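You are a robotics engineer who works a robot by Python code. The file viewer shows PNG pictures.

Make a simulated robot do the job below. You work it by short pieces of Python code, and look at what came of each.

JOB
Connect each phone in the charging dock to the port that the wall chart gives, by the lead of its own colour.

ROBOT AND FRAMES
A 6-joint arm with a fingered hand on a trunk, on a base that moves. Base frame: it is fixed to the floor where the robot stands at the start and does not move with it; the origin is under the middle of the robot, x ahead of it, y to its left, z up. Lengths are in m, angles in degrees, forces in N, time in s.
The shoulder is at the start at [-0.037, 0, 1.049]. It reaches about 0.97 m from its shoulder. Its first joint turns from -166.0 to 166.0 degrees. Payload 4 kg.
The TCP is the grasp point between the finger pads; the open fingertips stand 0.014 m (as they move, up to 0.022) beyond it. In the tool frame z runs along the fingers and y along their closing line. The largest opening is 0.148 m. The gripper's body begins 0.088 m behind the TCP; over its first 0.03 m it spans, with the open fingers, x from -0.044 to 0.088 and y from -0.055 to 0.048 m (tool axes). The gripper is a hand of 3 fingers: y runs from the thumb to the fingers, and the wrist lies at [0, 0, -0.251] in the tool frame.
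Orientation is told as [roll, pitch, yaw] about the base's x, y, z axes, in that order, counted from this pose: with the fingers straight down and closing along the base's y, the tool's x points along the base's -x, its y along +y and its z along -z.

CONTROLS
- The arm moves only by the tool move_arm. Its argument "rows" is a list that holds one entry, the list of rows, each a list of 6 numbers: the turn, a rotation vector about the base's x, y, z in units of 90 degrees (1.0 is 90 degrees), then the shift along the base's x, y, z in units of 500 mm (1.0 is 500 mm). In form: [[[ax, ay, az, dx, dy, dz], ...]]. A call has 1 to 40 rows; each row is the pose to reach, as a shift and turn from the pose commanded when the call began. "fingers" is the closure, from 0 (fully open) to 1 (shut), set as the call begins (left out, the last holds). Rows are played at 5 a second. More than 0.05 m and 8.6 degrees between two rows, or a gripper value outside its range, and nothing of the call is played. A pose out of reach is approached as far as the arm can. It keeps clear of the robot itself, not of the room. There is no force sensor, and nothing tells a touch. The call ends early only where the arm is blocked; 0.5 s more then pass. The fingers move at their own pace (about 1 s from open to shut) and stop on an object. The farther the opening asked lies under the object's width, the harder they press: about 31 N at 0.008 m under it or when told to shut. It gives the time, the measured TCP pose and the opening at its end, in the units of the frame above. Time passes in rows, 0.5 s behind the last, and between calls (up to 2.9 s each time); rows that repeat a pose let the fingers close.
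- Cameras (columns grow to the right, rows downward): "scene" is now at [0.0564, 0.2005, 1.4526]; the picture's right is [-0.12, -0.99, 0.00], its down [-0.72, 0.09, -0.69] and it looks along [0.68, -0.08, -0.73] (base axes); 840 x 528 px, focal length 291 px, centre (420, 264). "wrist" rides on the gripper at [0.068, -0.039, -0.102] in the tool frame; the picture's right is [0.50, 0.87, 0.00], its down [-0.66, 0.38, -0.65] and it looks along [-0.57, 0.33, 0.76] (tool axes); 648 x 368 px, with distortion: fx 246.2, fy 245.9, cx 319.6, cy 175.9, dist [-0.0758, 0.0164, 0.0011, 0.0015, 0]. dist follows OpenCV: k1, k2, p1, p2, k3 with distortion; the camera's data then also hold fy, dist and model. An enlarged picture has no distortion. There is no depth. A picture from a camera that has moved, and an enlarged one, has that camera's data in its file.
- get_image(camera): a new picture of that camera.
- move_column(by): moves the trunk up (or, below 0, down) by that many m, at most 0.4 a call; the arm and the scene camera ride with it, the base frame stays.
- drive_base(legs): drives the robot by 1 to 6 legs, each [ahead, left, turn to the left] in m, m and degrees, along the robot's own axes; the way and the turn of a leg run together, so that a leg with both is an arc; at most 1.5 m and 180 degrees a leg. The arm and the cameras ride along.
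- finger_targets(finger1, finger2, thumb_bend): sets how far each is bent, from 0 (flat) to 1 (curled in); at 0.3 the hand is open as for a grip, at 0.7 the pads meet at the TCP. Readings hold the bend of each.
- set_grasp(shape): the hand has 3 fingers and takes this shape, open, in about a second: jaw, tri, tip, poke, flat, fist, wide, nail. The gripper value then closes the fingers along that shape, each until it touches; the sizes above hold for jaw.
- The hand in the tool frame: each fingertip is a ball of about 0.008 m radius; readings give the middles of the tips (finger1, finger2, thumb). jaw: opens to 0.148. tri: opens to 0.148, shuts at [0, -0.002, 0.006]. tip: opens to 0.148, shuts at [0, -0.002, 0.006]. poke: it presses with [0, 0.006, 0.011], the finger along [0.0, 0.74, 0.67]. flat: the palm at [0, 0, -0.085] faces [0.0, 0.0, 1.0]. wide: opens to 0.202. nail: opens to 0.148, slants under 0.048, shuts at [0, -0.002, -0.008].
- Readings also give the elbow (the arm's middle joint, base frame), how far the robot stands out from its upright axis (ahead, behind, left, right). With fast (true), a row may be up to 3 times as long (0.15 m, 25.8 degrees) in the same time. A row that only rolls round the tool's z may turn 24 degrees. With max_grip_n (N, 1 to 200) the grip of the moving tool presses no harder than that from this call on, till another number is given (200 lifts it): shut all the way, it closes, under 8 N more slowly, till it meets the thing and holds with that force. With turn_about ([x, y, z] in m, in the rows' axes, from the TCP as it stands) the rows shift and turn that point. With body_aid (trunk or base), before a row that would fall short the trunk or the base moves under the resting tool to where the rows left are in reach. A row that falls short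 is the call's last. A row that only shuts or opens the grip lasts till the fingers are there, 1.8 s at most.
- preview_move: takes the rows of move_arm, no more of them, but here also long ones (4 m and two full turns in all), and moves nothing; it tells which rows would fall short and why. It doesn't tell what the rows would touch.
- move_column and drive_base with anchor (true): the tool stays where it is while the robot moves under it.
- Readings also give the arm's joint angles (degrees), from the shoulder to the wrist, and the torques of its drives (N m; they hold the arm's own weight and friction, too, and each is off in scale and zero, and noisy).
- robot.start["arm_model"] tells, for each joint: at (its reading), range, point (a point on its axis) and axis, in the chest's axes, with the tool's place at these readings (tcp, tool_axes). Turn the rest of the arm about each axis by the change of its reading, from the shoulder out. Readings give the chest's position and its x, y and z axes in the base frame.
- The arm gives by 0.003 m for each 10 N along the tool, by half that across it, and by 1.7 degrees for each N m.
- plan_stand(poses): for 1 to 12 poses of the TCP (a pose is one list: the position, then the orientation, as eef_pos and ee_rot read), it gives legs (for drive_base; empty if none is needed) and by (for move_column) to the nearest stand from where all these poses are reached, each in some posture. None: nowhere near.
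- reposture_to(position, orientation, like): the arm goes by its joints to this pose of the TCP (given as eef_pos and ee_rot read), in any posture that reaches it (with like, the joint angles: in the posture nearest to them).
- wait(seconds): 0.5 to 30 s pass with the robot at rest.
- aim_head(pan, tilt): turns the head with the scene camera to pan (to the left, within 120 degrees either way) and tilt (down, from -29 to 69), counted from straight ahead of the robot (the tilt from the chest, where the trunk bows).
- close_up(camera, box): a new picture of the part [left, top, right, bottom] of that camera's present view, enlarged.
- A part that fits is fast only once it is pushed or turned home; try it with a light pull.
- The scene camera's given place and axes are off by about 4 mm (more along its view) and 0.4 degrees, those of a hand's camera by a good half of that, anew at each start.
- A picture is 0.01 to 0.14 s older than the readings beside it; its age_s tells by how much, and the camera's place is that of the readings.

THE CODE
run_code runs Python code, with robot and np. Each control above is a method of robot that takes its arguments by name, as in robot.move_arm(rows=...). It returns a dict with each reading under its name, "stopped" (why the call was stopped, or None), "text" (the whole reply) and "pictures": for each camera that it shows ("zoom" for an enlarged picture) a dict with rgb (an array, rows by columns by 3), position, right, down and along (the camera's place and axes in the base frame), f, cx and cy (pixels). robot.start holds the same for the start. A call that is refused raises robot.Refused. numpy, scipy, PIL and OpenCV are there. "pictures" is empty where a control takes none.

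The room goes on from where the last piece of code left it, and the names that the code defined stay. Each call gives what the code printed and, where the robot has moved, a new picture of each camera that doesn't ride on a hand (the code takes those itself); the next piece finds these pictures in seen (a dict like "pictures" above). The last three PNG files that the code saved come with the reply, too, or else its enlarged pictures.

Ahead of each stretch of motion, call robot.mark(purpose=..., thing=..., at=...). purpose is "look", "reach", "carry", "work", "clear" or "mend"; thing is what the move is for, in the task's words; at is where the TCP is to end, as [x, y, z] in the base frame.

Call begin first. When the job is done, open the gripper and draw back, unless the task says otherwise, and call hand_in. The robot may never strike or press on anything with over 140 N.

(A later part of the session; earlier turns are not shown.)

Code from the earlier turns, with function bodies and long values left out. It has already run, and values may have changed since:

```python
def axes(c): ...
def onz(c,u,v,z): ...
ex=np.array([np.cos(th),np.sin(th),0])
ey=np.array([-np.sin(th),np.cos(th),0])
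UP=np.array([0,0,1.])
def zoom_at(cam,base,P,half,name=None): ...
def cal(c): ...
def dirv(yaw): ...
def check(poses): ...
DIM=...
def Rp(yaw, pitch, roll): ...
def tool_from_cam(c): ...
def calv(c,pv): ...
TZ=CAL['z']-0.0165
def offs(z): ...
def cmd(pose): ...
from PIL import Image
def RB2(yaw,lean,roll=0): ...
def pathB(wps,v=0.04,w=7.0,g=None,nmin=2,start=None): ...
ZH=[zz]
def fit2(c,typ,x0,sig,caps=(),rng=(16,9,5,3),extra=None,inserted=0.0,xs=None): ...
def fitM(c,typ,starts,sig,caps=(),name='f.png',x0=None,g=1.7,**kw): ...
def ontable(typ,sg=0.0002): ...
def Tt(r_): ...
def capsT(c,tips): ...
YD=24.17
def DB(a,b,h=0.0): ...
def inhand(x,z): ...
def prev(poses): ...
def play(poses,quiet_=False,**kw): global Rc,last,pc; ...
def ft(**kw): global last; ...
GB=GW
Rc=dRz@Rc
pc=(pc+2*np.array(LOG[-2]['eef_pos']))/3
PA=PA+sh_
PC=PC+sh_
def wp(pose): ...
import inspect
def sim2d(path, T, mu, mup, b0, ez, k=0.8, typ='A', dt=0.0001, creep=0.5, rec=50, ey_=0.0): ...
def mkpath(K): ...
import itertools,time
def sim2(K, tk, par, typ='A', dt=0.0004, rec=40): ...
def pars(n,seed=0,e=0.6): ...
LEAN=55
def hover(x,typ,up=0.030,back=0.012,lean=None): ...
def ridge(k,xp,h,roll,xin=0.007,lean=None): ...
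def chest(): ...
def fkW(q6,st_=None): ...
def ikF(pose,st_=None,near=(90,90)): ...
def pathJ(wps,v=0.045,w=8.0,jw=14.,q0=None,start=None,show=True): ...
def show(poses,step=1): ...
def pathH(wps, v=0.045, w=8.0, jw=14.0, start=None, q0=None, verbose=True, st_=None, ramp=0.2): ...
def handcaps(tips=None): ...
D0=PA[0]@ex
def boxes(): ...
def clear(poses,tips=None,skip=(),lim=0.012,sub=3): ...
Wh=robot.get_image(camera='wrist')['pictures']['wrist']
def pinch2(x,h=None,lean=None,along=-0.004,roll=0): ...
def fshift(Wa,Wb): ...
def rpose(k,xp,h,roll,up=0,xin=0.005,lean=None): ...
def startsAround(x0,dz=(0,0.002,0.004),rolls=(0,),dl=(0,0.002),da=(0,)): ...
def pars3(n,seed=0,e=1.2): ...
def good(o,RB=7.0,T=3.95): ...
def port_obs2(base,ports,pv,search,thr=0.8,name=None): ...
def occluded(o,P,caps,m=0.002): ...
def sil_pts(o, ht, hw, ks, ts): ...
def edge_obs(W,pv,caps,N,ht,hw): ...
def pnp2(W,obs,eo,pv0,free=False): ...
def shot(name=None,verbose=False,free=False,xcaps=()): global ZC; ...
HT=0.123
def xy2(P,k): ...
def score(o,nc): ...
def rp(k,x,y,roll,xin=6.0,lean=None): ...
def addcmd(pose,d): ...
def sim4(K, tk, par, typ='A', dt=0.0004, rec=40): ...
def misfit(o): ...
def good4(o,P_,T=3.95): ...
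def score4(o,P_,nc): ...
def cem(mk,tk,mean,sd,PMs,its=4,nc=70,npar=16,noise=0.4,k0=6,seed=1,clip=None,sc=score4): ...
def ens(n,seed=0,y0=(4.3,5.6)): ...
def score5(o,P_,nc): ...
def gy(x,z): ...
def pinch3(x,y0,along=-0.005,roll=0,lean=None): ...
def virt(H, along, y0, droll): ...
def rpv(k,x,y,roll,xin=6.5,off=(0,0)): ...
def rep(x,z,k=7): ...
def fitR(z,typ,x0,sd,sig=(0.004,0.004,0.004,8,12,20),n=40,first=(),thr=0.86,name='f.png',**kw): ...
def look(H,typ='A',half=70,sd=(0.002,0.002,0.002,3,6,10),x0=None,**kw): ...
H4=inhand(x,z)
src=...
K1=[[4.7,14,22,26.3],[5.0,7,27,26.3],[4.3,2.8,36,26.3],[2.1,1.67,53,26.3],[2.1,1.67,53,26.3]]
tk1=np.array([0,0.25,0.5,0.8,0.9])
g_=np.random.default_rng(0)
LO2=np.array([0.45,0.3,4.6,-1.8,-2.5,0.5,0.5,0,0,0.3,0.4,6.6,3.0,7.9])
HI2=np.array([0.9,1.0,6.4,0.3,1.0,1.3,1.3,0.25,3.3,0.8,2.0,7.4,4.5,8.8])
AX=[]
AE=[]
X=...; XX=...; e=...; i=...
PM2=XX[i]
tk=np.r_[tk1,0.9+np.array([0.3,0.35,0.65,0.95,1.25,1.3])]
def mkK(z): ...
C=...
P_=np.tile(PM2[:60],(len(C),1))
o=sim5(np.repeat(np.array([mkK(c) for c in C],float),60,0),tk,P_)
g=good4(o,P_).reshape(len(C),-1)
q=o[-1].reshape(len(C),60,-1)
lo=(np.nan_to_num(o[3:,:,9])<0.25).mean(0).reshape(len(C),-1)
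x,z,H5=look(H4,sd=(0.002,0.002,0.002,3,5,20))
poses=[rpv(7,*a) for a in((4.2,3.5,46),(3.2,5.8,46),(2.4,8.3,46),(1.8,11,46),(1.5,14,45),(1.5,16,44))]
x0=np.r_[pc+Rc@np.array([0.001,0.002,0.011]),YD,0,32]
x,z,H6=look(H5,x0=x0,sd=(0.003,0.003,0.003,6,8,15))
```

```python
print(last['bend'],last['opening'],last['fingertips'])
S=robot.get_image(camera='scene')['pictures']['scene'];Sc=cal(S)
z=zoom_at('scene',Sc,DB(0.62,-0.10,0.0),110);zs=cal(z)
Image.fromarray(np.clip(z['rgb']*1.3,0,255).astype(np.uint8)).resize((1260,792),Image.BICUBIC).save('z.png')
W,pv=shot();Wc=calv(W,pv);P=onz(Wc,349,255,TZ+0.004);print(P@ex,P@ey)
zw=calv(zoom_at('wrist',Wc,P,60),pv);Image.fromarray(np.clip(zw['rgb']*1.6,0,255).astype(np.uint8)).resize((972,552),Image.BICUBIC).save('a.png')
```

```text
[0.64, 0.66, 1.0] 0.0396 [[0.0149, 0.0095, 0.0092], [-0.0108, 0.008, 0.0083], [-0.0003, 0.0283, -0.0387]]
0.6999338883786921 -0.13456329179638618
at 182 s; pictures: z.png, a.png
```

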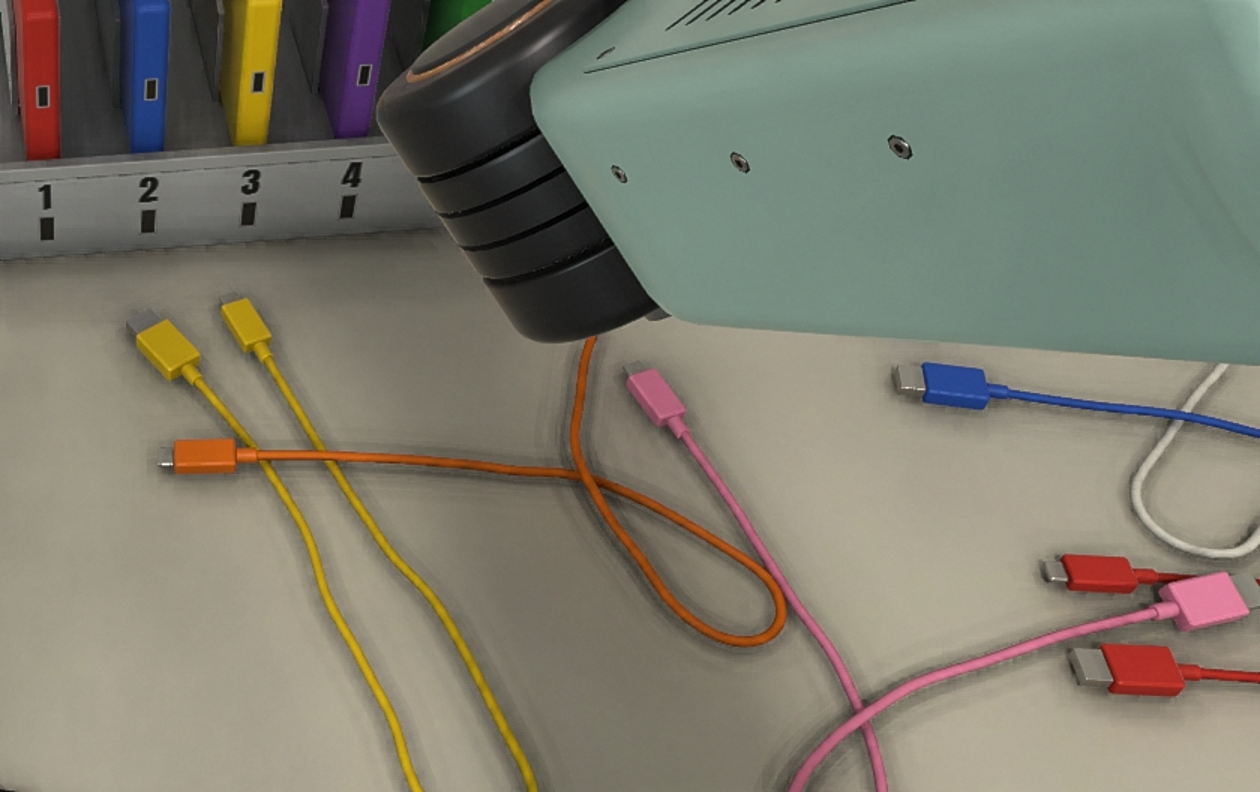

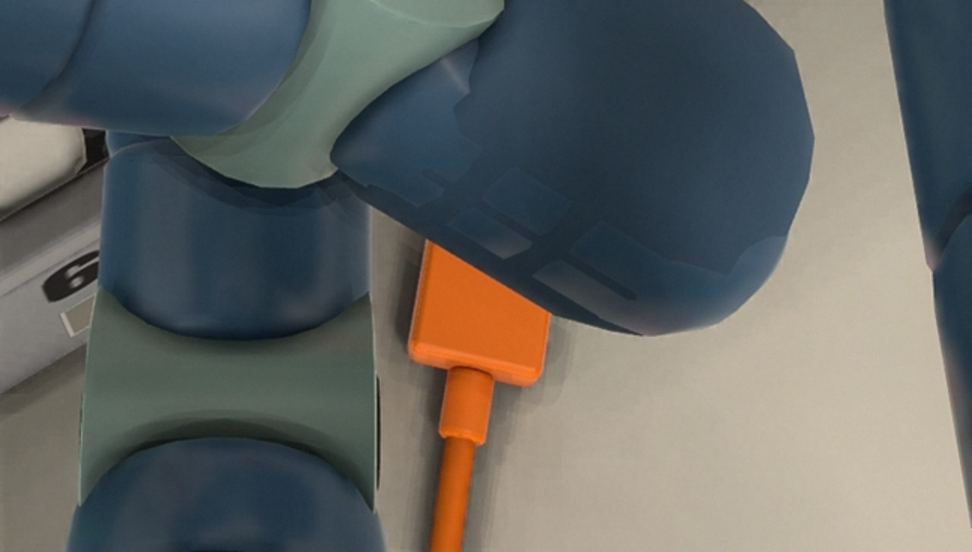

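```python
def ens2(n,seed=0,y0=(4.4,5.8)):
    g=np.random.default_rng(seed)
    return g.uniform([0.55,0.35,y0[0],-1.8,-2.3,0.7,0.7,0,0.0,0.3,0.4,6.6,3.3,7.9],[0.85,0.7,y0[1],-0.2,0.1,1.2,1.3,0.12,1.0,0.6,1.8,7.2,4.5,8.6],(n,14))
src=inspect.getsource(sim4).replace('def sim4','def sim5');exec(src)
def cem(mk,tk,mean,sd,PMs,its=4,nc=70,npar=18,noise=0.4,k0=6,seed=1,clip=None,sc=score4):
    g_=np.random.default_rng(seed)
    for it in range(its):
        Z=mean+sd*g_.normal(size=(nc,len(mean)));Z[0]=mean
        if clip: Z=np.clip(Z,*clip)
        P_=np.tile(PMs[g_.choice(len(PMs),npar,replace=False)],(nc,1));Kc=np.repeat(np.array([mk(z_) for z_ in Z],float),npar,0);Kc[:,k0:,:2]+=np.tile(g_.uniform(-noise,noise,(npar,2)),(nc,1))[:,None]
        o=sim5(Kc,tk,P_,rec=40);s,gd,fl=sc(o,P_,nc);i=np.argsort(-s)[:10]
        print(it,'mean',round(s[0],2),round(gd[0],2),round(fl[0],2),'best',np.round(Z[i[0]],1),round(s[i[0]],2),round(gd[i[0]],2),round(fl[i[0]],2))
        mean=Z[i].mean(0);sd=0.75*Z[i].std(0)+0.25*sd
    print(np.round(mean,1),np.round(sd,1));return mean,sd,o[:,i[0]*npar:(i[0]+1)*npar]
def score6(o,P_,nc):
    g=good4(o,P_);off=(o[-1,:,4]+o[-1,:,6])/2;fell=~(o[-1,:,8]>0.1);N=np.nan_to_num(o[3:,:,9]);loose=(N<0.3).mean(0)
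    s=g*(1-0.012*np.minimum(np.nan_to_num(off)**2,45))-1.5*fell-0.005*np.nan_to_num(o[:,:,10].max(0))-0.02*np.nan_to_num(o[:,:,11].max(0))-5*loose
    return s.reshape(nc,-1).mean(1),g.reshape(nc,-1).mean(1),fell.reshape(nc,-1).mean(1)
tk=np.array([0,0.25,0.55,0.9,1.2,1.55,1.6]);DR=18.5
def mkK(z):
    x0,r0,x1,y1,r1,x2,y2,r2,x3,y3,r3,xr=z
    return [[x0,14,r0,24],[x1,y1,r1,DR],[x2,y2,r2,DR],[x3,y3,r3,DR],[x3+xr,y3+6,r3,DR],[x3+xr-1,y3+17,r3,DR],[x3+xr-1,y3+18,r3,DR]]
t0=time.time()
mean,sd,ob=cem(mkK,tk,np.array([3,22,4.5,7,27,4,1.5,35,1,0.5,52,-3.]),np.array([1.5,6,1.5,1,6,1.5,1.2,8,1.5,1.2,8,2.5]),ens2(300),its=7,k0=0,noise=0.1,sc=score6)
print(time.time()-t0);print(np.round(ob[4:38:2,0],1));print(np.round(ob[-1,:12],1))
```

```text
0 mean 0.56 1.0 0.0 best [ 5.6 23.1  4.2  6.3 30.5  4.1  0.2 26.   0.2 -0.3 60.7  0.4] 0.62 1.0 0.0
1 mean 0.69 1.0 0.0 best [ 3.9 14.8  3.5  6.4 26.5  4.  -0.3 39.5 -0.1 -0.8 63.   0.2] 0.72 1.0 0.0
2 mean 0.63 1.0 0.0 best [ 3.8 22.4  5.1  8.  33.5  4.1  1.1 41.5  1.1 -0.6 73.3 -1.6] 0.69 1.0 0.0
3 mean 0.69 1.0 0.0 best [ 4.3 19.2  4.2  6.5 27.1  3.7  0.1 37.5  0.4 -1.3 72.9 -0.6] 0.71 1.0 0.0
4 mean 0.69 1.0 0.0 best [ 2.5 20.7  6.8  7.  26.5  4.7 -0.1 38.  -0.4  0.7 69.4 -1. ] 0.73 1.0 0.0
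5 mean 0.72 1.0 0.0 best [ 2.9 15.3  4.2  7.6 33.7  4.2  1.8 39.  -0.3  0.6 75.6 -0.4] 0.78 1.0 0.0
6 mean 0.7 1.0 0.0 best [ 3.2 14.7  3.1  7.2 35.7  4.6  1.3 34.  -0.6 -0.7 73.5 -0.4] 0.75 1.0 0.0
[ 3.  16.7  4.3  7.2 29.   4.4  0.9 36.8 -0.2 -0.3 72.5 -0.5] [0.8 2.6 0.7 0.5 4.4 0.5 0.6 3.1 0.2 0.5 1.5 0.2]
73.70370388031006
[[  0.2   4.9   6.   22.3 -14.3   3.4  13.8   5.8   4.1   4.5   1.4   0.   32.1]
 [  0.2   4.7   5.5  19.6 -14.3   2.7  13.5   6.5   4.    5.3   3.3   0.   35.6]
 [  0.3   4.7   5.2  16.8 -14.3   2.2  13.4   6.7   3.6   6.    5.1   0.   35.5]
 [  0.4   5.2   4.8  10.6 -14.3   0.1  13.    7.2   3.6   6.6   6.    0.   34.8]
 [  0.5   5.8   4.3   3.2 -14.3  -1.8  12.6   7.7   3.8   6.9   6.9   0.   34.2]
 [  0.6   5.8   4.3   2.7 -14.3  -2.4  12.6   7.7   3.9   7.3   7.7   0.   34.1]
 [  0.6   5.7   4.3   2.9 -14.3  -4.3  12.    8.3   3.3   8.    7.3   0.   40.5]
 [  0.7  -0.2   4.6  -1.5  -7.4 -10.5  10.6   9.4   0.5   5.7   4.9   3.   52.9]
 [  0.8  -2.8   4.    3.7  -6.  -10.5   9.7   9.8   0.5   5.8   5.    3.2  65.7]
 [  0.9  -4.1   3.4   9.   -5.7 -10.5   9.4   9.9   0.7   5.7   4.7   2.9  73.1]
 [  1.   -4.4   3.2  10.   -5.6 -10.5   9.5   9.9   0.8   5.2   4.1   2.8  73.5]
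 [  1.   -4.8   3.3   9.9  -5.3 -10.5   9.5  10.    0.7   4.    3.    2.8  73.5]
 [  1.1  -5.2   4.1   3.5  -3.6 -10.5   8.8  10.3   0.9   2.6   1.6   2.6  73.5]
 [  1.2  -6.4   6.3 -19.5   1.8 -10.5   5.7  10.5   1.    1.    0.    2.4  73.5]
 [  1.3  -6.4   8.5 -18.8   1.7 -10.5   5.7  10.5   1.1   1.    0.    2.2  73.5]
 [  1.4  -5.3  11.1 -10.7   0.9 -10.4   6.6  10.5   1.8   1.8   0.    0.   73.5]
 [  1.4  -5.4  13.8 -10.    0.8 -10.5   6.5  10.5   1.8   1.7   0.    0.   73.5]]
[[  1.6  -5.6  18.  -10.1   0.8 -10.5   6.5  10.5   1.8   1.7   0.    0.   73.5]
 [  1.6  -2.1  17.4  -7.6  -2.  -10.5   2.5  10.5   1.8   1.7   0.    0.   73.5]
 [  1.6  -4.6  17.7  -8.3  -0.1 -10.5   5.6  10.5   2.    2.    0.    0.   73.5]
 [  1.6  -4.3  17.5  -6.4  -0.3 -10.8   5.1  10.8   1.9   1.9   0.    0.   73.5]
 [  1.6  -5.6  17.7  -7.    1.3 -10.5   6.3  10.5   1.7   1.7   0.    0.   73.5]
 [  1.6  -5.6  18.  -10.5   1.5 -10.9   5.7  10.9   2.1   2.1   0.    0.   73.5]
 [  1.6  -6.3  17.9  -9.    2.1 -11.    6.7  11.    1.9   1.9   0.    0.   73.5]
 [  1.6  -4.   17.5  -6.   -1.2 -11.    5.2  11.    1.7   1.7   0.    0.   73.5]
 [  1.6  -4.9  17.7  -8.2   0.  -10.7   5.8  10.7   2.3   2.2   0.    0.   73.5]
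 [  1.6  -5.   17.9 -11.6  -0.1 -10.6   6.4  10.6   1.8   1.7   0.    0.   73.5]
 [  1.6  -1.7  17.2  -9.8  -2.5 -10.9   2.2  10.9   1.7   1.6   0.    0.   73.5]
 [  1.6  -4.5  17.6  -8.2   0.3 -10.7   5.   10.8   1.8   1.7   0.    0.   73.5]]
at 182 s; pictures: none, as the robot has not moved
```

```python
def fitT(z,typ,P,yaw,n=30,sd=(0.003,0.003,0,8,1,1),caps=None,name='f.png',sig=(0.008,0.008,0.002,20,3,3),rng=(16,9,5,3)):
    caps=capsT(z,last['fingertips']) if caps is None else caps;g=np.random.default_rng(0);best=None;x0=np.r_[P[:2],TZ+DIM[typ]['T']/2,yaw,0,0]
    for i in range(n):
        try: r=fit2(z,typ,x0,sig,caps,xs=x0+(i>0)*g.normal(size=6)*np.array(sd),extra=ontable(typ),rng=rng)
        except Exception: continue
        if best is None or r['sc']>best['sc']: best=r
        if best['inl']>0.88*best['n'] and best['n']>70: break
    return fitM(z,typ,[best['x']],sig,caps,name=name,x0=x0,extra=ontable(typ),rng=(4,3))[0]
Pa=onz(zw,475/1.5,378/1.5,TZ+0.005);Pb=onz(zw,450/1.5,540/1.5,TZ+0.003);yaw=np.degrees(np.arctan2(*(Pa-Pb)[1::-1]));print(yaw)
xO=fitT(zw,'A',Pa+dirv(yaw)*0.0113,yaw,caps=[(a,b,r*0.8) for a,b,r in capsT(zw,last['fingertips'])]);print(xO[:3]@ex,xO[:3]@ey)
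def hover(x,typ='A',up=0.022,back=0.014,right=0.008):
    p,R=pinch3(x,0.005);d=dirv(x[3]);return p+UP*up-d*back+np.cross(d,UP)*right,R
hv=hover(xO);P0=wp((pc,Rc))[0]
poses=pathH([P0+UP*0.003-ex*0.025,DB(0.682,-0.128,0.08),hv],v=0.04);show(poses);clear(poses,skip=('table',));clear([pinch3(xO,0.005)],sub=1,tips=[[0.0183,0.0105,0.006],[-0.0183,0.0105,0.006]]);print(prev(poses))
```

```text
-18.527335603868078
fit A [0.693  0.1633 0.803 ] [-19.    0.   -0.2] inl 52/53 sc 48 sd [0.13 0.12 0.52] [0.5 2.7 1.7] | others []
0.6991012540405301 -0.13473105166695287
rows 11 way [[-7, 1, 121, 63, -42, 78], [-9, 7, 122, 85, -42, 131]] J2min -3 J3max 125
[ 725 -127  138] [ -3  56 -53] | [ 713 -127  140] [ -7  59 -48] | [ 701 -127  140] [-12  61 -41] | [ 694 -128  130] [-17  62 -34] | [ 688 -128  113] [-20  61 -28] | [ 684 -128   93] [-24  60 -22] | [ 682 -128   77] [-29  59 -16] | [ 681 -128   61] [-33  58 -10] | [ 680 -128   45] [-38  57  -5] | [ 680 -128   34] [-42  55  -1] | [ 680 -128   31] [-43  55   0] | 
clearance {'ph6': (np.float64(5.1), 'F2m', 0), 'ph7': (np.float64(1.8), 'F2tip', 0)}
clearance {'table': (np.float64(-1.3), 'F1d', 0), 'dock': (np.float64(2.1), 'F2d', 0), 'ph6': (np.float64(9.4), 'F2m', 0), 'ph7': (np.float64(11.0), 'F2tip', 0)}
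every row is in reach
fingertips at the last pose, as now bent (base frame): [[0.671, 0.147, 0.827], [0.678, 0.169, 0.829], [0.629, 0.177, 0.839]]
at 182 s; pictures: scene, f.png
```

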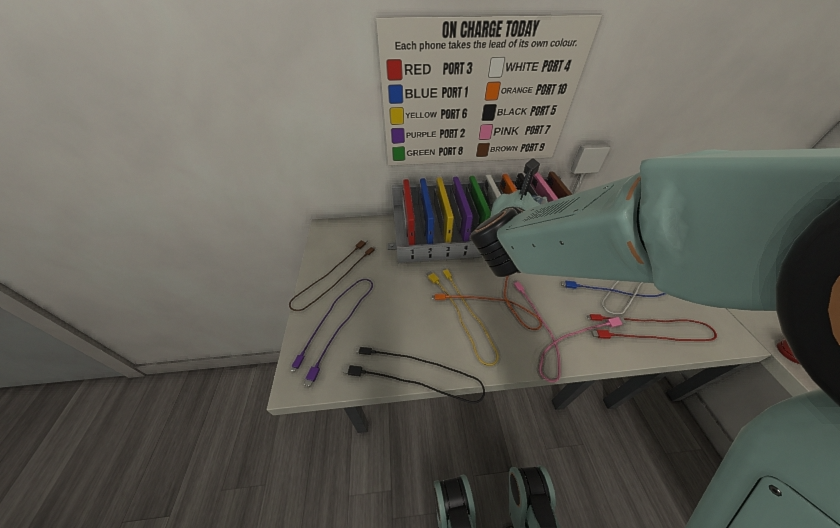

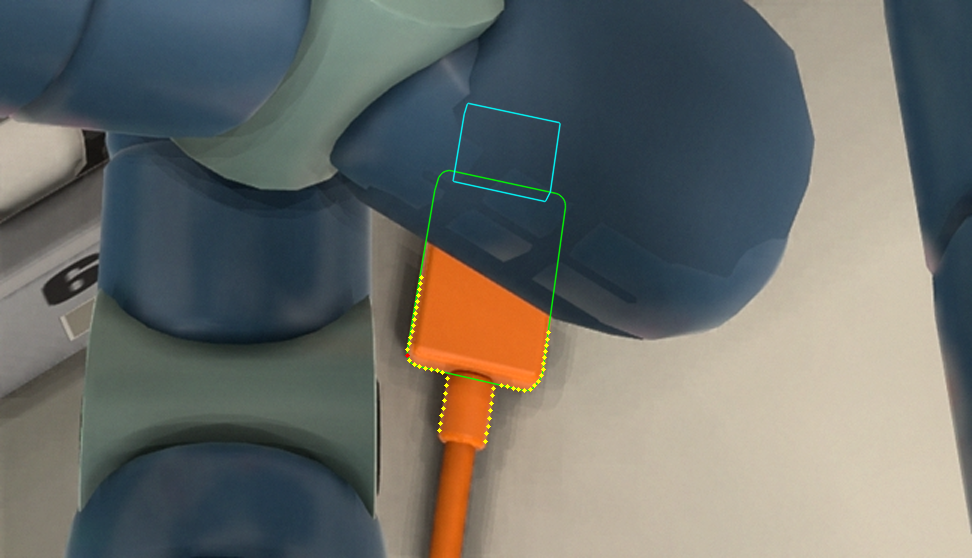

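```python
robot.mark(purpose='mend',thing='orange lead, dock plug',at=pinch3(xO,0.005)[0].tolist())
play(poses);ft(finger1=0.635,finger2=0.635)
W,pv=shot(verbose=True);z=calv(zoom_at('wrist',calv(W,pv),xO[:3],70),pv);ZH.append(z)
x=fitT(z,'A',xO[:3],xO[3],sd=(0.002,0.002,0,3,1,1));print(gy(x,z));dp,dR=offs(z);print(np.round(dp*1e3,1),np.round(x[:3]-xO[:3],4))
```

```text
t 185.1 tips [[14.9, 9.5, 9.2], [-3.8, 10.3, 7.7], [-0.1, 27.2, -42.9]] q [-9, 7, 122, 85, -42, 132] tq [1.06, -15.44, -5.8, -0.39, -0.36, 0.04] err [-0.3  0.1 -1. ]
t 186.4 bend [0.6, 0.66, 1.0] tips [[20.7, 11.9, 9.4], [-12.6, 6.9, 8.5], [0.4, 26.9, -42.1]] 
pnp ['A7', 'A8', 'A9', 'C7', 'C8'] edges 0 rms [0.18 0.  ] pv [-0.3 -0.3 -0.3] [ 0.28 -0.32 -0.09] 
fit A [0.6923 0.1622 0.803 ] [-18.4  -1.   -0.6] inl 146/154 sc 121 sd [0.17 0.08 0.2 ] [0.2 0.3 0.5] | others []
[[-19.72   8.49  25.11]
 [-19.86 -20.51  24.85]]
[ 0.3 -1.   1.6] [-0.0007 -0.001   0.    ]
at 186 s; pictures: scene, f.png
```

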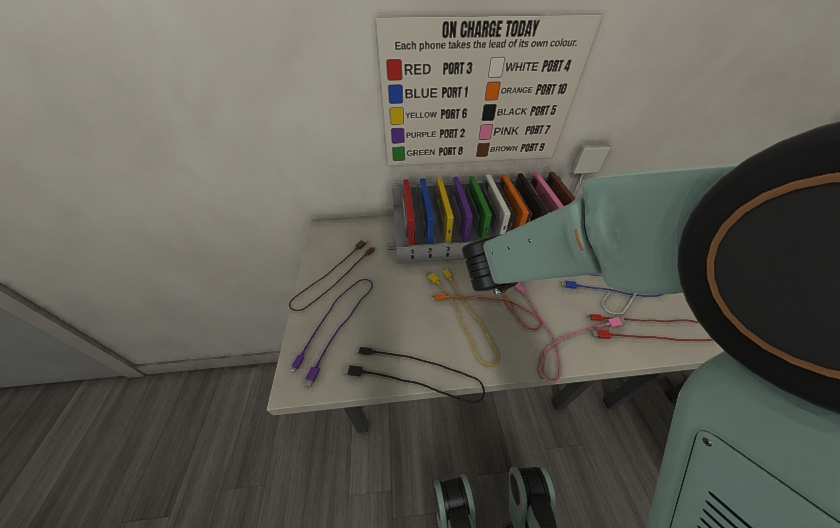

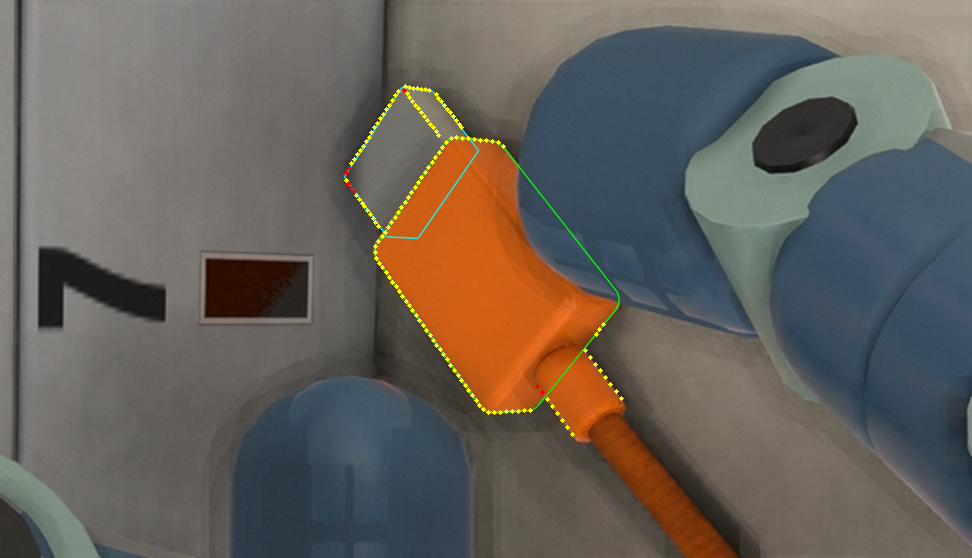

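```python
ft(finger1=0.625,finger2=0.625,thumb_bend=1.0)
W=robot.get_image(camera='wrist')['pictures']['wrist'];print(fshift(Wh,W));Image.fromarray(np.hstack([Wh['rgb'],W['rgb']])).save('w.png')
```

```text
t 187.7 bend [0.6, 0.62, 1.0] tips [[21.7, 12.9, 8.2], [-19.0, 11.0, 8.1], [0.5, 28.0, -38.3]] 
[(7.5, -4.75, 0.95), (7.5, -4.75, 0.96), (0.5, 1.25, 0.59)]
at 188 s; pictures: scene, w.png
```

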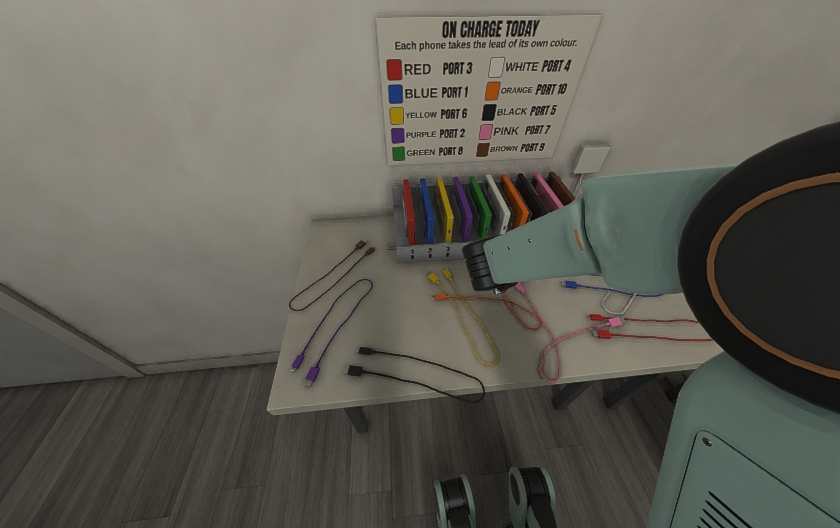

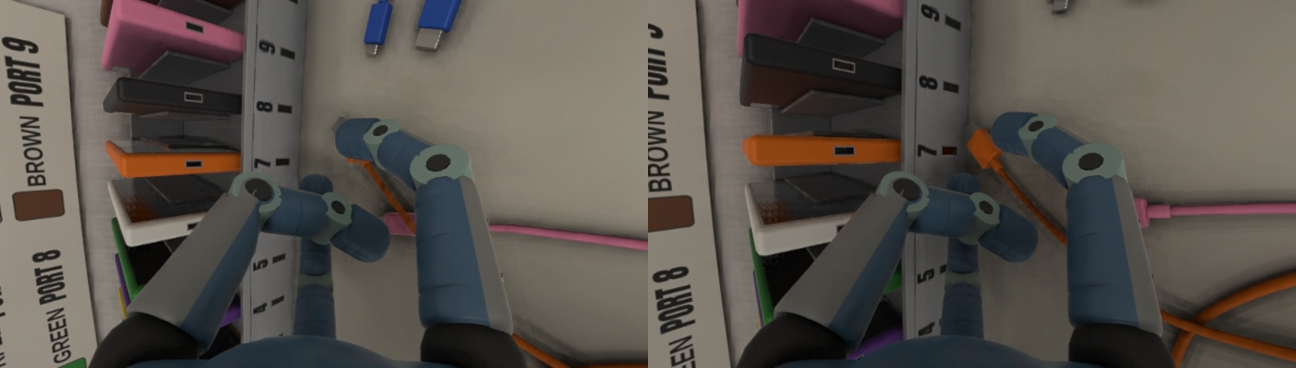

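```python
ft(finger1=0.645,finger2=0.645)
W=robot.get_image(camera='wrist')['pictures']['wrist'];print(fshift(Wh,W));Image.fromarray(np.hstack([Wh['rgb'],W['rgb']])).save('w.png')
```

```text
t 188.8 bend [0.64, 0.64, 0.99] tips [[16.2, 10.1, 6.6], [-16.7, 9.8, 6.2], [-0.1, 28.2, -39.2]] 
[(-4.0, 1.75, 0.99), (-3.5, 1.5, 0.98), (-1.25, 1.75, 0.69)]
at 189 s; pictures: scene, w.png
```

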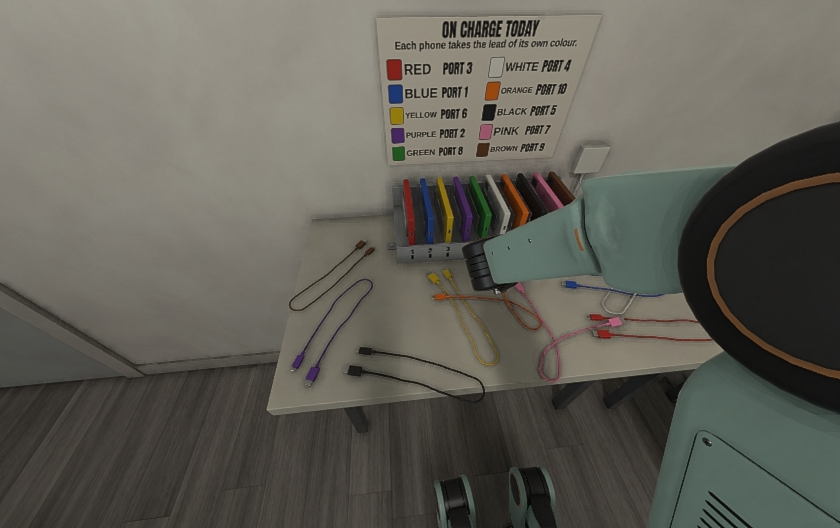

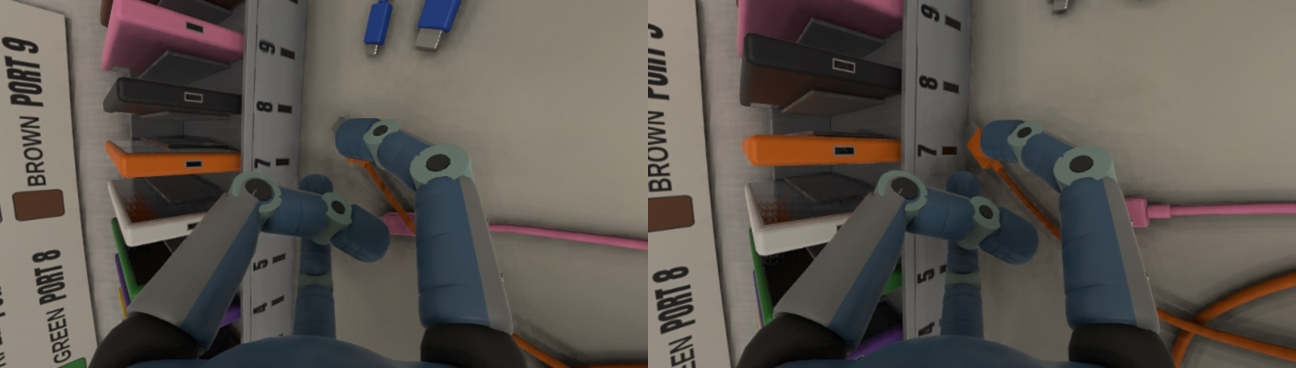

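```python
x[4]=0;x[5]=0;xO=x.copy()
tg=cmd(pinch3(x,0.0058,-0.004));w_=wp(tg)
poses=pathB([(w_[0]+UP*0.009-dirv(x[3])*0.003,w_[1]),w_],v=0.011);clear(poses,skip=('table',))
play(poses)
W,pv=shot(verbose=True);z=calv(zoom_at('wrist',calv(W,pv),xO[:3],70),pv);ZH.append(z)
x=fitT(z,'A',xO[:3],xO[3],sd=(0.002,0.002,0,3,1,1));print(gy(x,z));print(np.round(offs(z)[0]*1e3,1),np.round(x[:3]-xO[:3],4))
W2=robot.get_image(camera='wrist')['pictures']['wrist'];print(fshift(Wh,W2))
```

```text
clearance {'dock': (np.float64(3.2), 'F2d', 4), 'ph6': (np.float64(10.6), 'F2m', 4), 'ph7': (np.float64(10.6), 'F2tip', 4)}
t 190.2 tips [[16.2, 10.1, 6.6], [-16.7, 9.8, 6.2], [-0.1, 28.2, -39.2]] q [-8, 10, 120, 82, -41, 134] tq [0.69, -16.75, -5.56, -0.5, -0.42, 0.1] err [-0.1  0.5 -0.5]
pnp ['A7', 'A8', 'C7', 'C8'] edges 0 rms [0.12 0.  ] pv [-1.2 -1.   0.1] [ 0.64 -0.83 -0.1 ] 
fit A [0.6923 0.1621 0.8031] [-18.1  -1.5  -0.8] inl 139/147 sc 113 sd [0.14 0.09 0.18] [0.2 0.3 0.5] | others []
[[ -4.59  13.67   5.67]
 [ -4.73 -15.33   5.46]]
[ 0.9 -0.3  1.6] [-0.     -0.0001  0.0001]
[(-4.0, 1.75, 0.9), (-3.75, 1.75, 0.99), (7.5, 4.5, 0.45)]
at 190 s; pictures: scene, f.png
```

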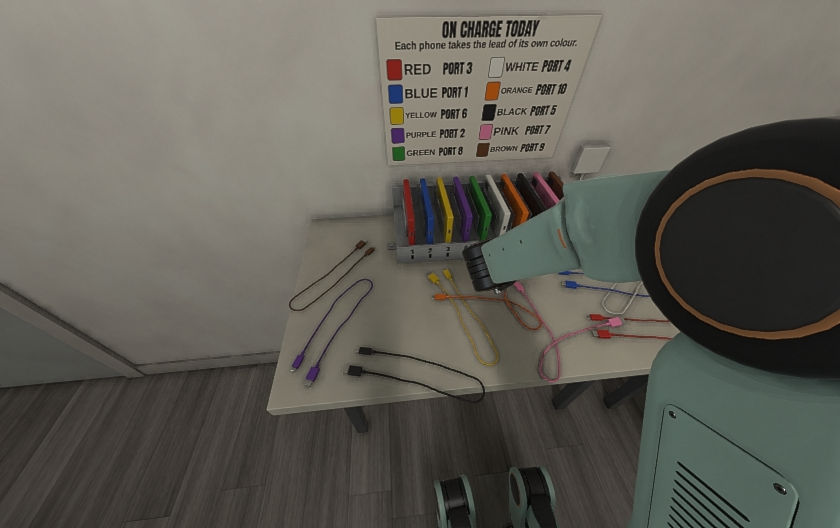

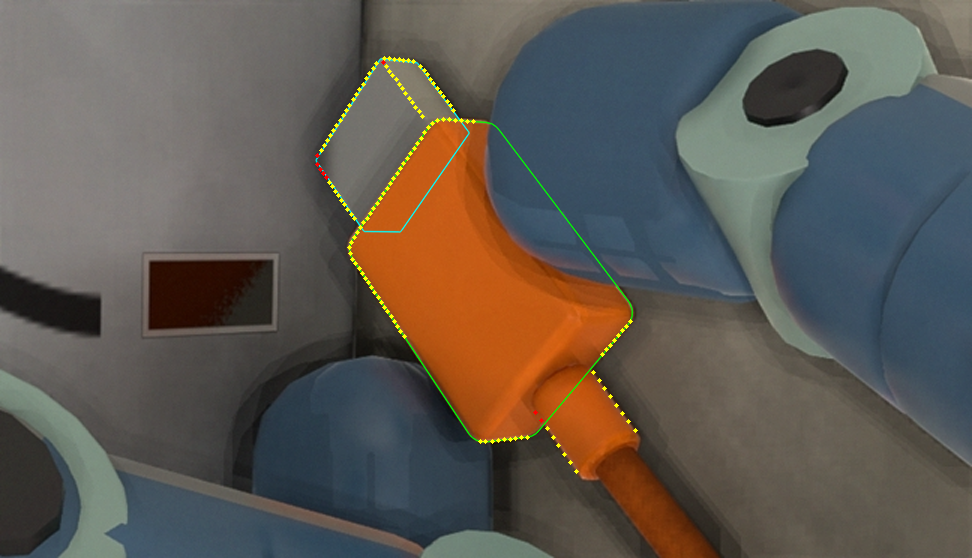

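```python
ft(finger1=0.672,finger2=0.672)
W=robot.get_image(camera='wrist')['pictures']['wrist'];ZC={}
obs=port_obs2(W,[('A',7),('A',8),('A',9),('C',6),('C',7),('C',8),('C',9),('A',4),('A',5)],np.zeros(6),0.006,name='p.png')
x_,rms=pnp2(W,[o for o in obs if o[:2]!=('C',6)],None,np.zeros(6));pv=x_[:6];print(rms,np.round(pv[:3]*1e3,2),np.round(np.degrees(pv[3:]),2))
c=calv(W,pv);o_=np.array(c['position'])
for typ,k,q in obs:
    P=(PA if typ=='A' else PC)[k];dv=axes(c).T@np.r_[q,1];X=o_+dv*((P-o_)@ex)/(dv@ex);print(typ,k+1,np.round([(X-P)@ey*1e3,(X-P)[2]*1e3],2),'view slope',round(dv[2]/(dv@ex),2))
z=calv(zoom_at('wrist',c,x[:3],70),pv);x1=fitR(z,'A',x,(0.002,0.002,0.001,3,2,5));print(gy(x1,z));H1=inhand(x1,z)
```

```text
t 191.5 bend [0.65, 0.65, 1.0] tips [[15.4, 8.2, 8.7], [-14.2, 7.5, 6.9], [-0.1, 28.2, -39.2]] 
(np.float64(0.03174608649847182), 0) [ 0.49 -0.04  0.25] [ 0.26 -0.17 -0.02]
A 7 [0.06 0.01] view slope -0.8
A 8 [-0.03  0.03] view slope -0.8
A 9 [-0.02  0.  ] view slope -0.8
C 7 [0.7  0.02] view slope -0.2
C 8 [-0.01 -0.04] view slope -0.2
fit A [0.6931 0.1612 0.8028] [-18.9  -1.4  -0.5] inl 127/133 sc 108 sd [0.21 0.12 0.26] [0.2 0.3 0.5] | others []
  plug frame: L [-4.8 14.   6.5] R [ -3.6 -15.5   4.8] dist 29.7 | heights L,R,plug [10.1  8.5  3.6] hand [-18.7  54.9  -0.1]
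[[ -6.27  14.34   6.  ]
 [ -6.16 -14.66   5.8 ]]
at 191 s; pictures: scene, p.png, f.png
```

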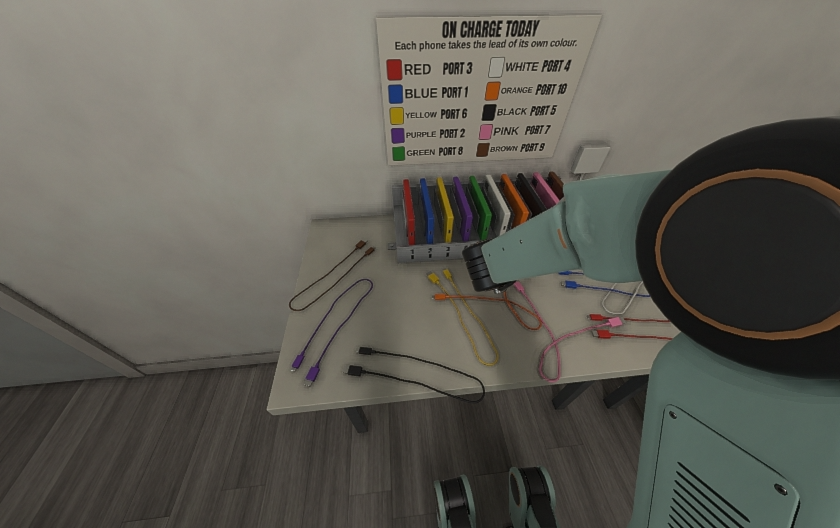

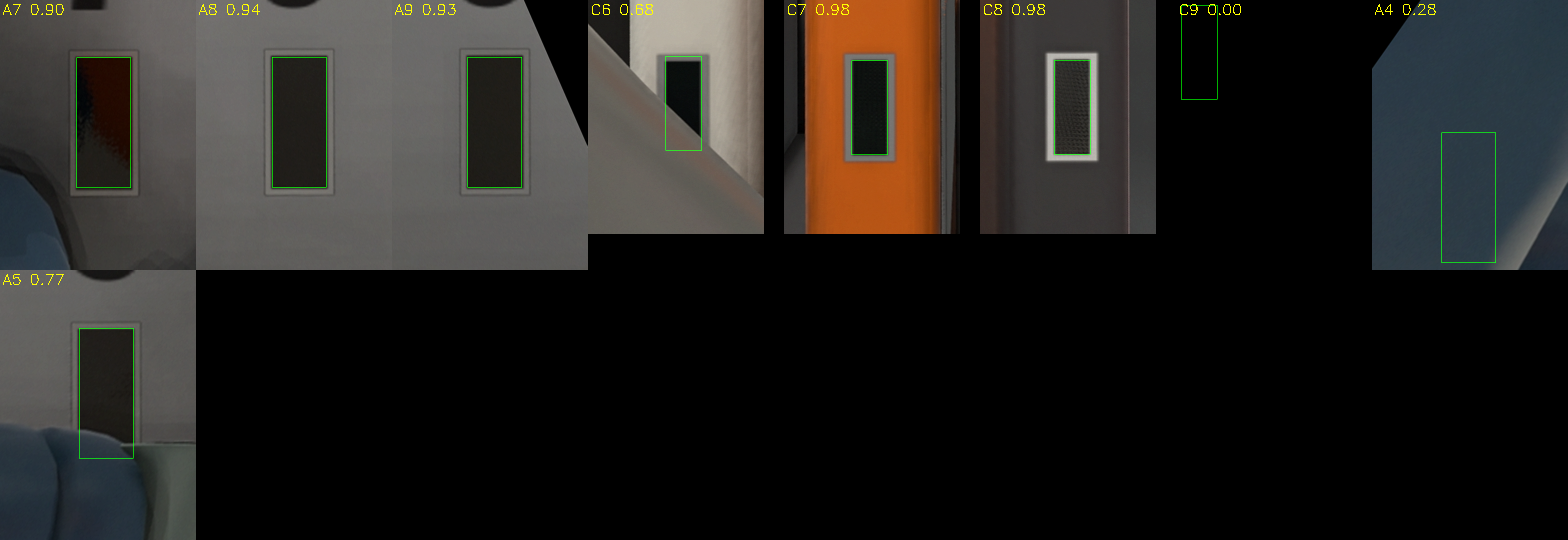

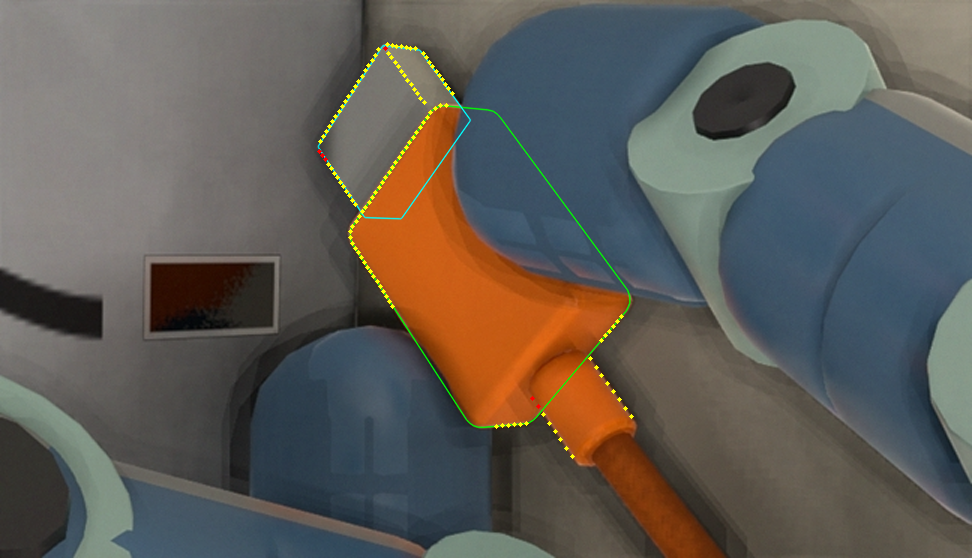

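```python
MOVED={7}
src=inspect.getsource(shot).replace("ports=[p for p in ports if (","ports=[p for p in ports if not(p[0]=='C' and p[1] in MOVED) and (");exec(src)
gV=GB+np.array([0,-0.0005,0.0012]);rV=0;yV=0
P0=wp((pc,Rc))[0];tgR=rpv(7,3.5,15,22,off=(0.6,1.2));P=wp(tgR)[0]
poses=pathH([P0+UP*0.025-ex*0.012,DB(0.683,-0.132,0.112),P+UP*0.008-ex*0.024,tgR],v=0.033)
poses+=[rpv(7,*a,off=(1.3,-0.5)) for a in((3.8,11.5,24),(4.2,7.5,27),(4.2,4.2,30),(4.0,2.4,33),(3.9,2.2,34))]
show(poses);clear(poses,skip=('table',));check(poses)
robot.mark(purpose='carry',thing='orange lead, dock plug',at=poses[-1][0].tolist())
play(poses)
x,z,H4=look(H1,x0=np.r_[DB(0.7365,-0.1312,HT+0.0045),YD,0,-3],sd=(0.002,0.002,0.0015,3,2,8));rep(x,z)
```

```text
rows 8 way [[-7, 10, 120, 81, -41, 135], [5, -4, 117, 65, -9, 96]] J2min -8 J3max 125
[ 690 -134   18] [-41  55  -1] | [ 683 -134   41] [-34  55  -3] | [ 683 -133   68] [-28  55  -5] | [ 683 -133   95] [-21  56  -8] | [ 684 -132  120] [-15  57 -12] | [ 700 -131  145] [ -9  58 -16] | [ 720 -131  144] [ -2  56 -21] | [ 729 -131  139] [  0  55 -22] | [ 729 -132  134] [  0  55 -24] | [ 729 -132  130] [  0  55 -27] | [ 729 -132  127] [  0  55 -30] | [ 729 -132  125] [  0  55 -33] | [ 729 -132  125] [  0  55 -34] | 
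clearance {'dock': (np.float64(6.2), 'F2d', 0), 'ph7': (np.float64(-1.6), 'F2tip', 12), 'ph6': (np.float64(3.1), 'F2m', 9)}
rows 13 end [  0.  -2. 120.  60. -22.  93.] min|J5| 9 max step [2. 5. 4. 3. 5. 6.] ikerr 0.0
t 194.6 tips [[12.2, 2.0, 4.4], [-10.6, 5.8, 5.0], [1.0, 26.4, -40.2]] q [0, -2, 120, 59, -22, 93] tq [1.62, -8.91, -4.14, 0.16, 0.17, 0.17] err [-1.2  1.1  2.7]
pnp ['C9', 'C10'] edges 75 rms [0.05 0.47] pv [0.1 1.4 0. ] [ 0.16 -0.09  0.12] 
fit A [0.7241 0.1802 0.9257] [24.   3.5  7.6] inl 32/97 sc -25 sd [1.01 0.48 1.75] [0.3 2.6 2.8] | others []
  plug frame: L [-5.3 11.9 -3.9] R [-2.5 -2.8 13.8] dist 23.1 | heights L,R,plug [123.9 139.6 126.5] hand [ 24.6  55.1 -34.3]
  in hand [ 1.06  6.9  11.37] dock xyz [ 734.5 -132.   126.5]
plug [ 5.1   3.52 10.43] pinch [3.37 4.21 5.81] cmd [5.2 1.7 6.5] tips [array([ 9.81, 16.41,  7.55]), array([-7.06,  0.7 ,  5.75])]
at 195 s; pictures: scene, f.png, w.png
```

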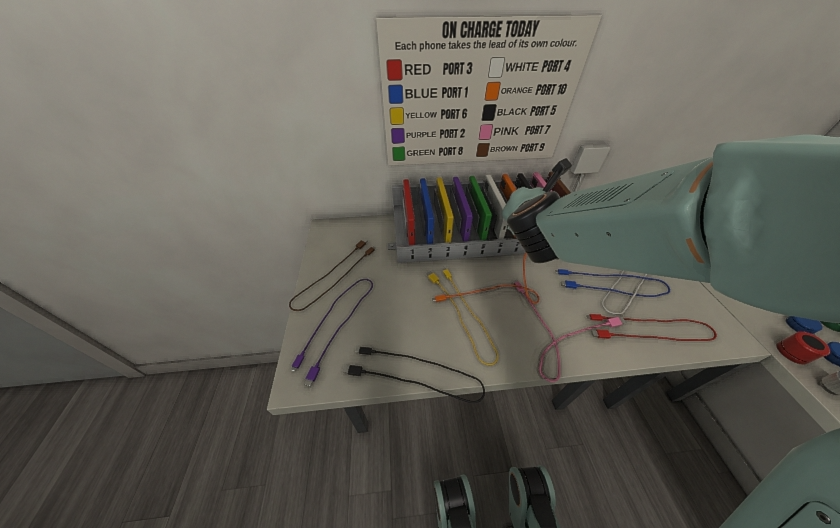

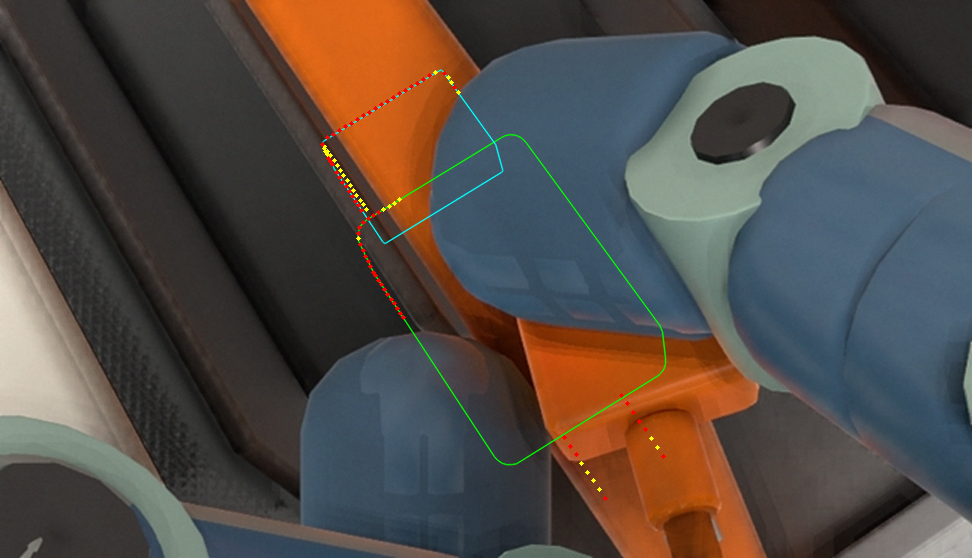

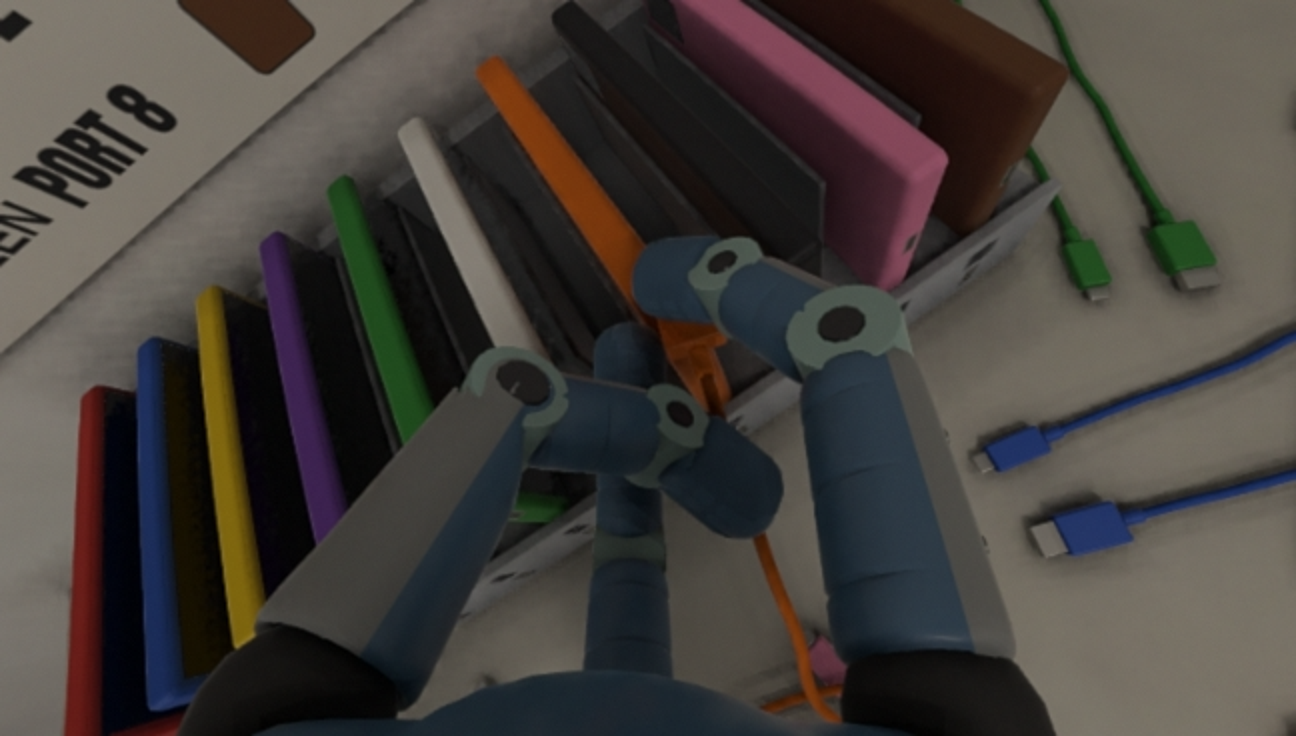

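```python
W,pv=shot(verbose=True);Wc=calv(W,pv);P=onz(Wc,347,172,TZ+HT+0.006);print(xy2(P,7))
z=calv(zoom_at('wrist',Wc,P,60),pv);ZH.append(z)
caps=[(a,b,r*0.9) for a,b,r in capsT(z,last['fingertips'])];g=np.random.default_rng(0);res=[];x0=np.r_[P[:2]+dirv(10)[:2]*0.009,TZ+HT+0.0043,10,0,0]
for i in range(60):
    try: res.append(fit2(z,'A',x0,(0.006,0.006,0.001,15,6,6),caps,xs=x0+g.normal(size=6)*[0.003,0.003,0.0005,8,3,3]))
    except Exception: pass
res.sort(key=lambda r:-r['sc']);x,vis=fitM(z,'A',[r['x'] for r in res[:3]],(0.006,0.006,0.001,15,6,6),caps,x0=x0,rng=(4,3));rep(x,z)
tp,tR=tool_from_cam(z);Rl=Rp(*x[3:]);print([np.round(Rl.T@(tp+tR@np.array(t)-x[:3])*1e3,1) for t in last['fingertips']])
```

```text
pnp ['C9', 'C10'] edges 76 rms [0.05 0.51] pv [0.2 1.5 0.1] [ 0.1  -0.06  0.1 ] 
[ 8.67  6.   -5.11]
fit A [0.7222 0.1716 0.9256] [6.5 2.4 0.7] inl 46/52 sc 35 sd [0.28 0.19 0.75] [0.5 3.4 1. ] | others [(35, 1), (33, 1)]
plug [12.17  3.43  5.17] pinch [3.4  4.2  5.81] cmd [5.2 1.7 6.5] tips [array([ 9.83, 16.4 ,  7.53]), array([-7.04,  0.68,  5.75])]
[array([ 2.1,  3.1, 12.9]), array([-5.4, 18.4, -2.7]), array([-49.8,  -0.9,  13.2])]
at 195 s; pictures: f.png
```

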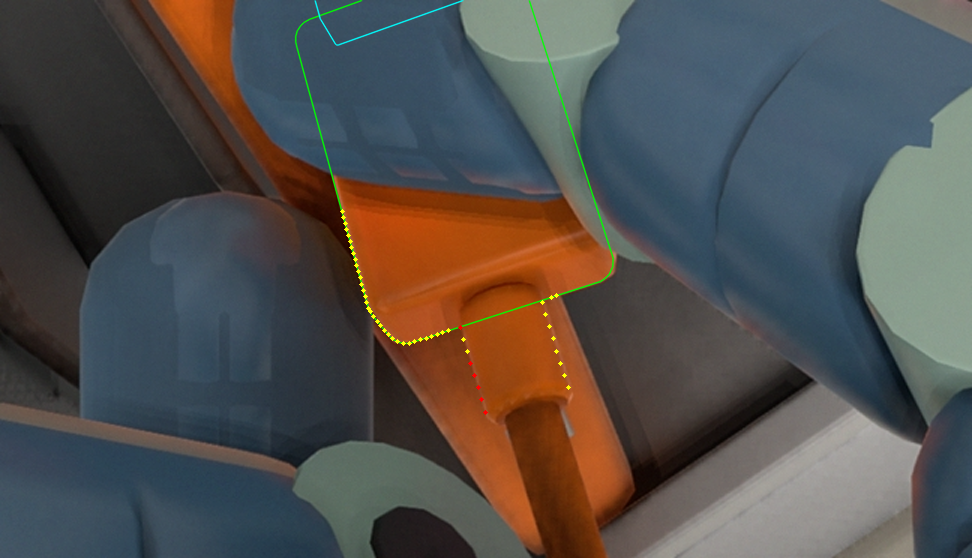

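```python
robot.mark(purpose='mend',thing='orange lead, dock plug (draw it over the edge)',at=rpv(7,-3,1,60)[0].tolist())
def rpF(k,x,y,roll,xin,g):
    P=ex*(D0+0.0065+xin/1e3)+ey*(PC[k-1]@ey+0.0062-x/1e3)+UP*(TZ+HT+y/1e3);R=RB2(YD,LEAN,-roll);return P-R@g,R
gF1=np.array([0.0122,0.004,0.0055]);c0=xy2(pc+Rc@gF1,7);print(c0)
poses=[rpF(7,c0[0]-dx,c0[1]+dy,34+dr,c0[2],gF1) for dx,dy,dr in((1.2,0.2,2),(3.2,0.4,6),(5.2,0.5,10),(6,0.5,12))];clear(poses)
xprev=x.copy();play(poses)
def lookP(x0,n=50,half=60,sd=(0.003,0.003,0.0005,8,3,3),sig=(0.006,0.006,0.0015,15,8,10)):
    W,pv=shot(verbose=True);Wc=calv(W,pv);z=calv(zoom_at('wrist',Wc,x0[:3]-dirv(x0[3])*0.003,half),pv);ZH.append(z)
    caps=[(a,b,r*0.9) for a,b,r in capsT(z,last['fingertips'])];g=np.random.default_rng(0);res=[]
    for i in range(n):
        try: res.append(fit2(z,'A',x0,sig,caps,xs=x0+g.normal(size=6)*sd))
        except Exception: pass
    res.sort(key=lambda r:-r['sc']);x,vis=fitM(z,'A',[r['x'] for r in res[:3]],sig,caps,x0=x0,rng=(4,3));rep(x,z)
    tp,tR=tool_from_cam(z);Rl=Rp(*x[3:]);print('tips in plug frame',[np.round(Rl.T@(tp+tR@np.array(t)-x[:3])*1e3,1) for t in last['fingertips'][:2]]);return x,z
x,z=lookP(np.r_[xprev[:3]+ey*0.002+UP*0.0007,xprev[3],0,0])
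```

```text
[12.98 11.98  7.96]
clearance {'ph6': (np.float64(3.4), 'F2m', 2), 'ph7': (np.float64(-3.3), 'F2tip', 0)}
t 195.9 tips [[15.0, 1.0, 5.0], [-10.8, 7.2, 5.3], [0.3, 27.5, -42.3]] q [-4, 0, 121, 60, -34, 85] tq [0.9, -11.9, -5.58, -0.13, -0.27, 0.07] err [-0.1  1.7  1. ]
pnp [] edges 87 rms [0.  0.6] pv [1.1 0.3 2.1] [ 0.17  0.23 -0.12] 
fit A [0.7241 0.1736 0.9252] [ 6.3  5.4 -0.8] inl 47/56 sc 34 sd [0.56 0.06 1.3 ] [0.5 5.4 1.5] | others [(34, -1), (33, 5)]
plug [11.16  2.98  7.7 ] pinch [0.02 0.93 9.04] cmd [1.5  0.81 6.5 ] tips [array([ 5.5 , 16.5 , 11.84]), array([-8.69, -5.66,  8.45])]
tips in plug frame [array([ 3.5,  6.5, 13.3]), array([-6.2, 19.2, -7.8])]
at 196 s; pictures: scene, f.png
```

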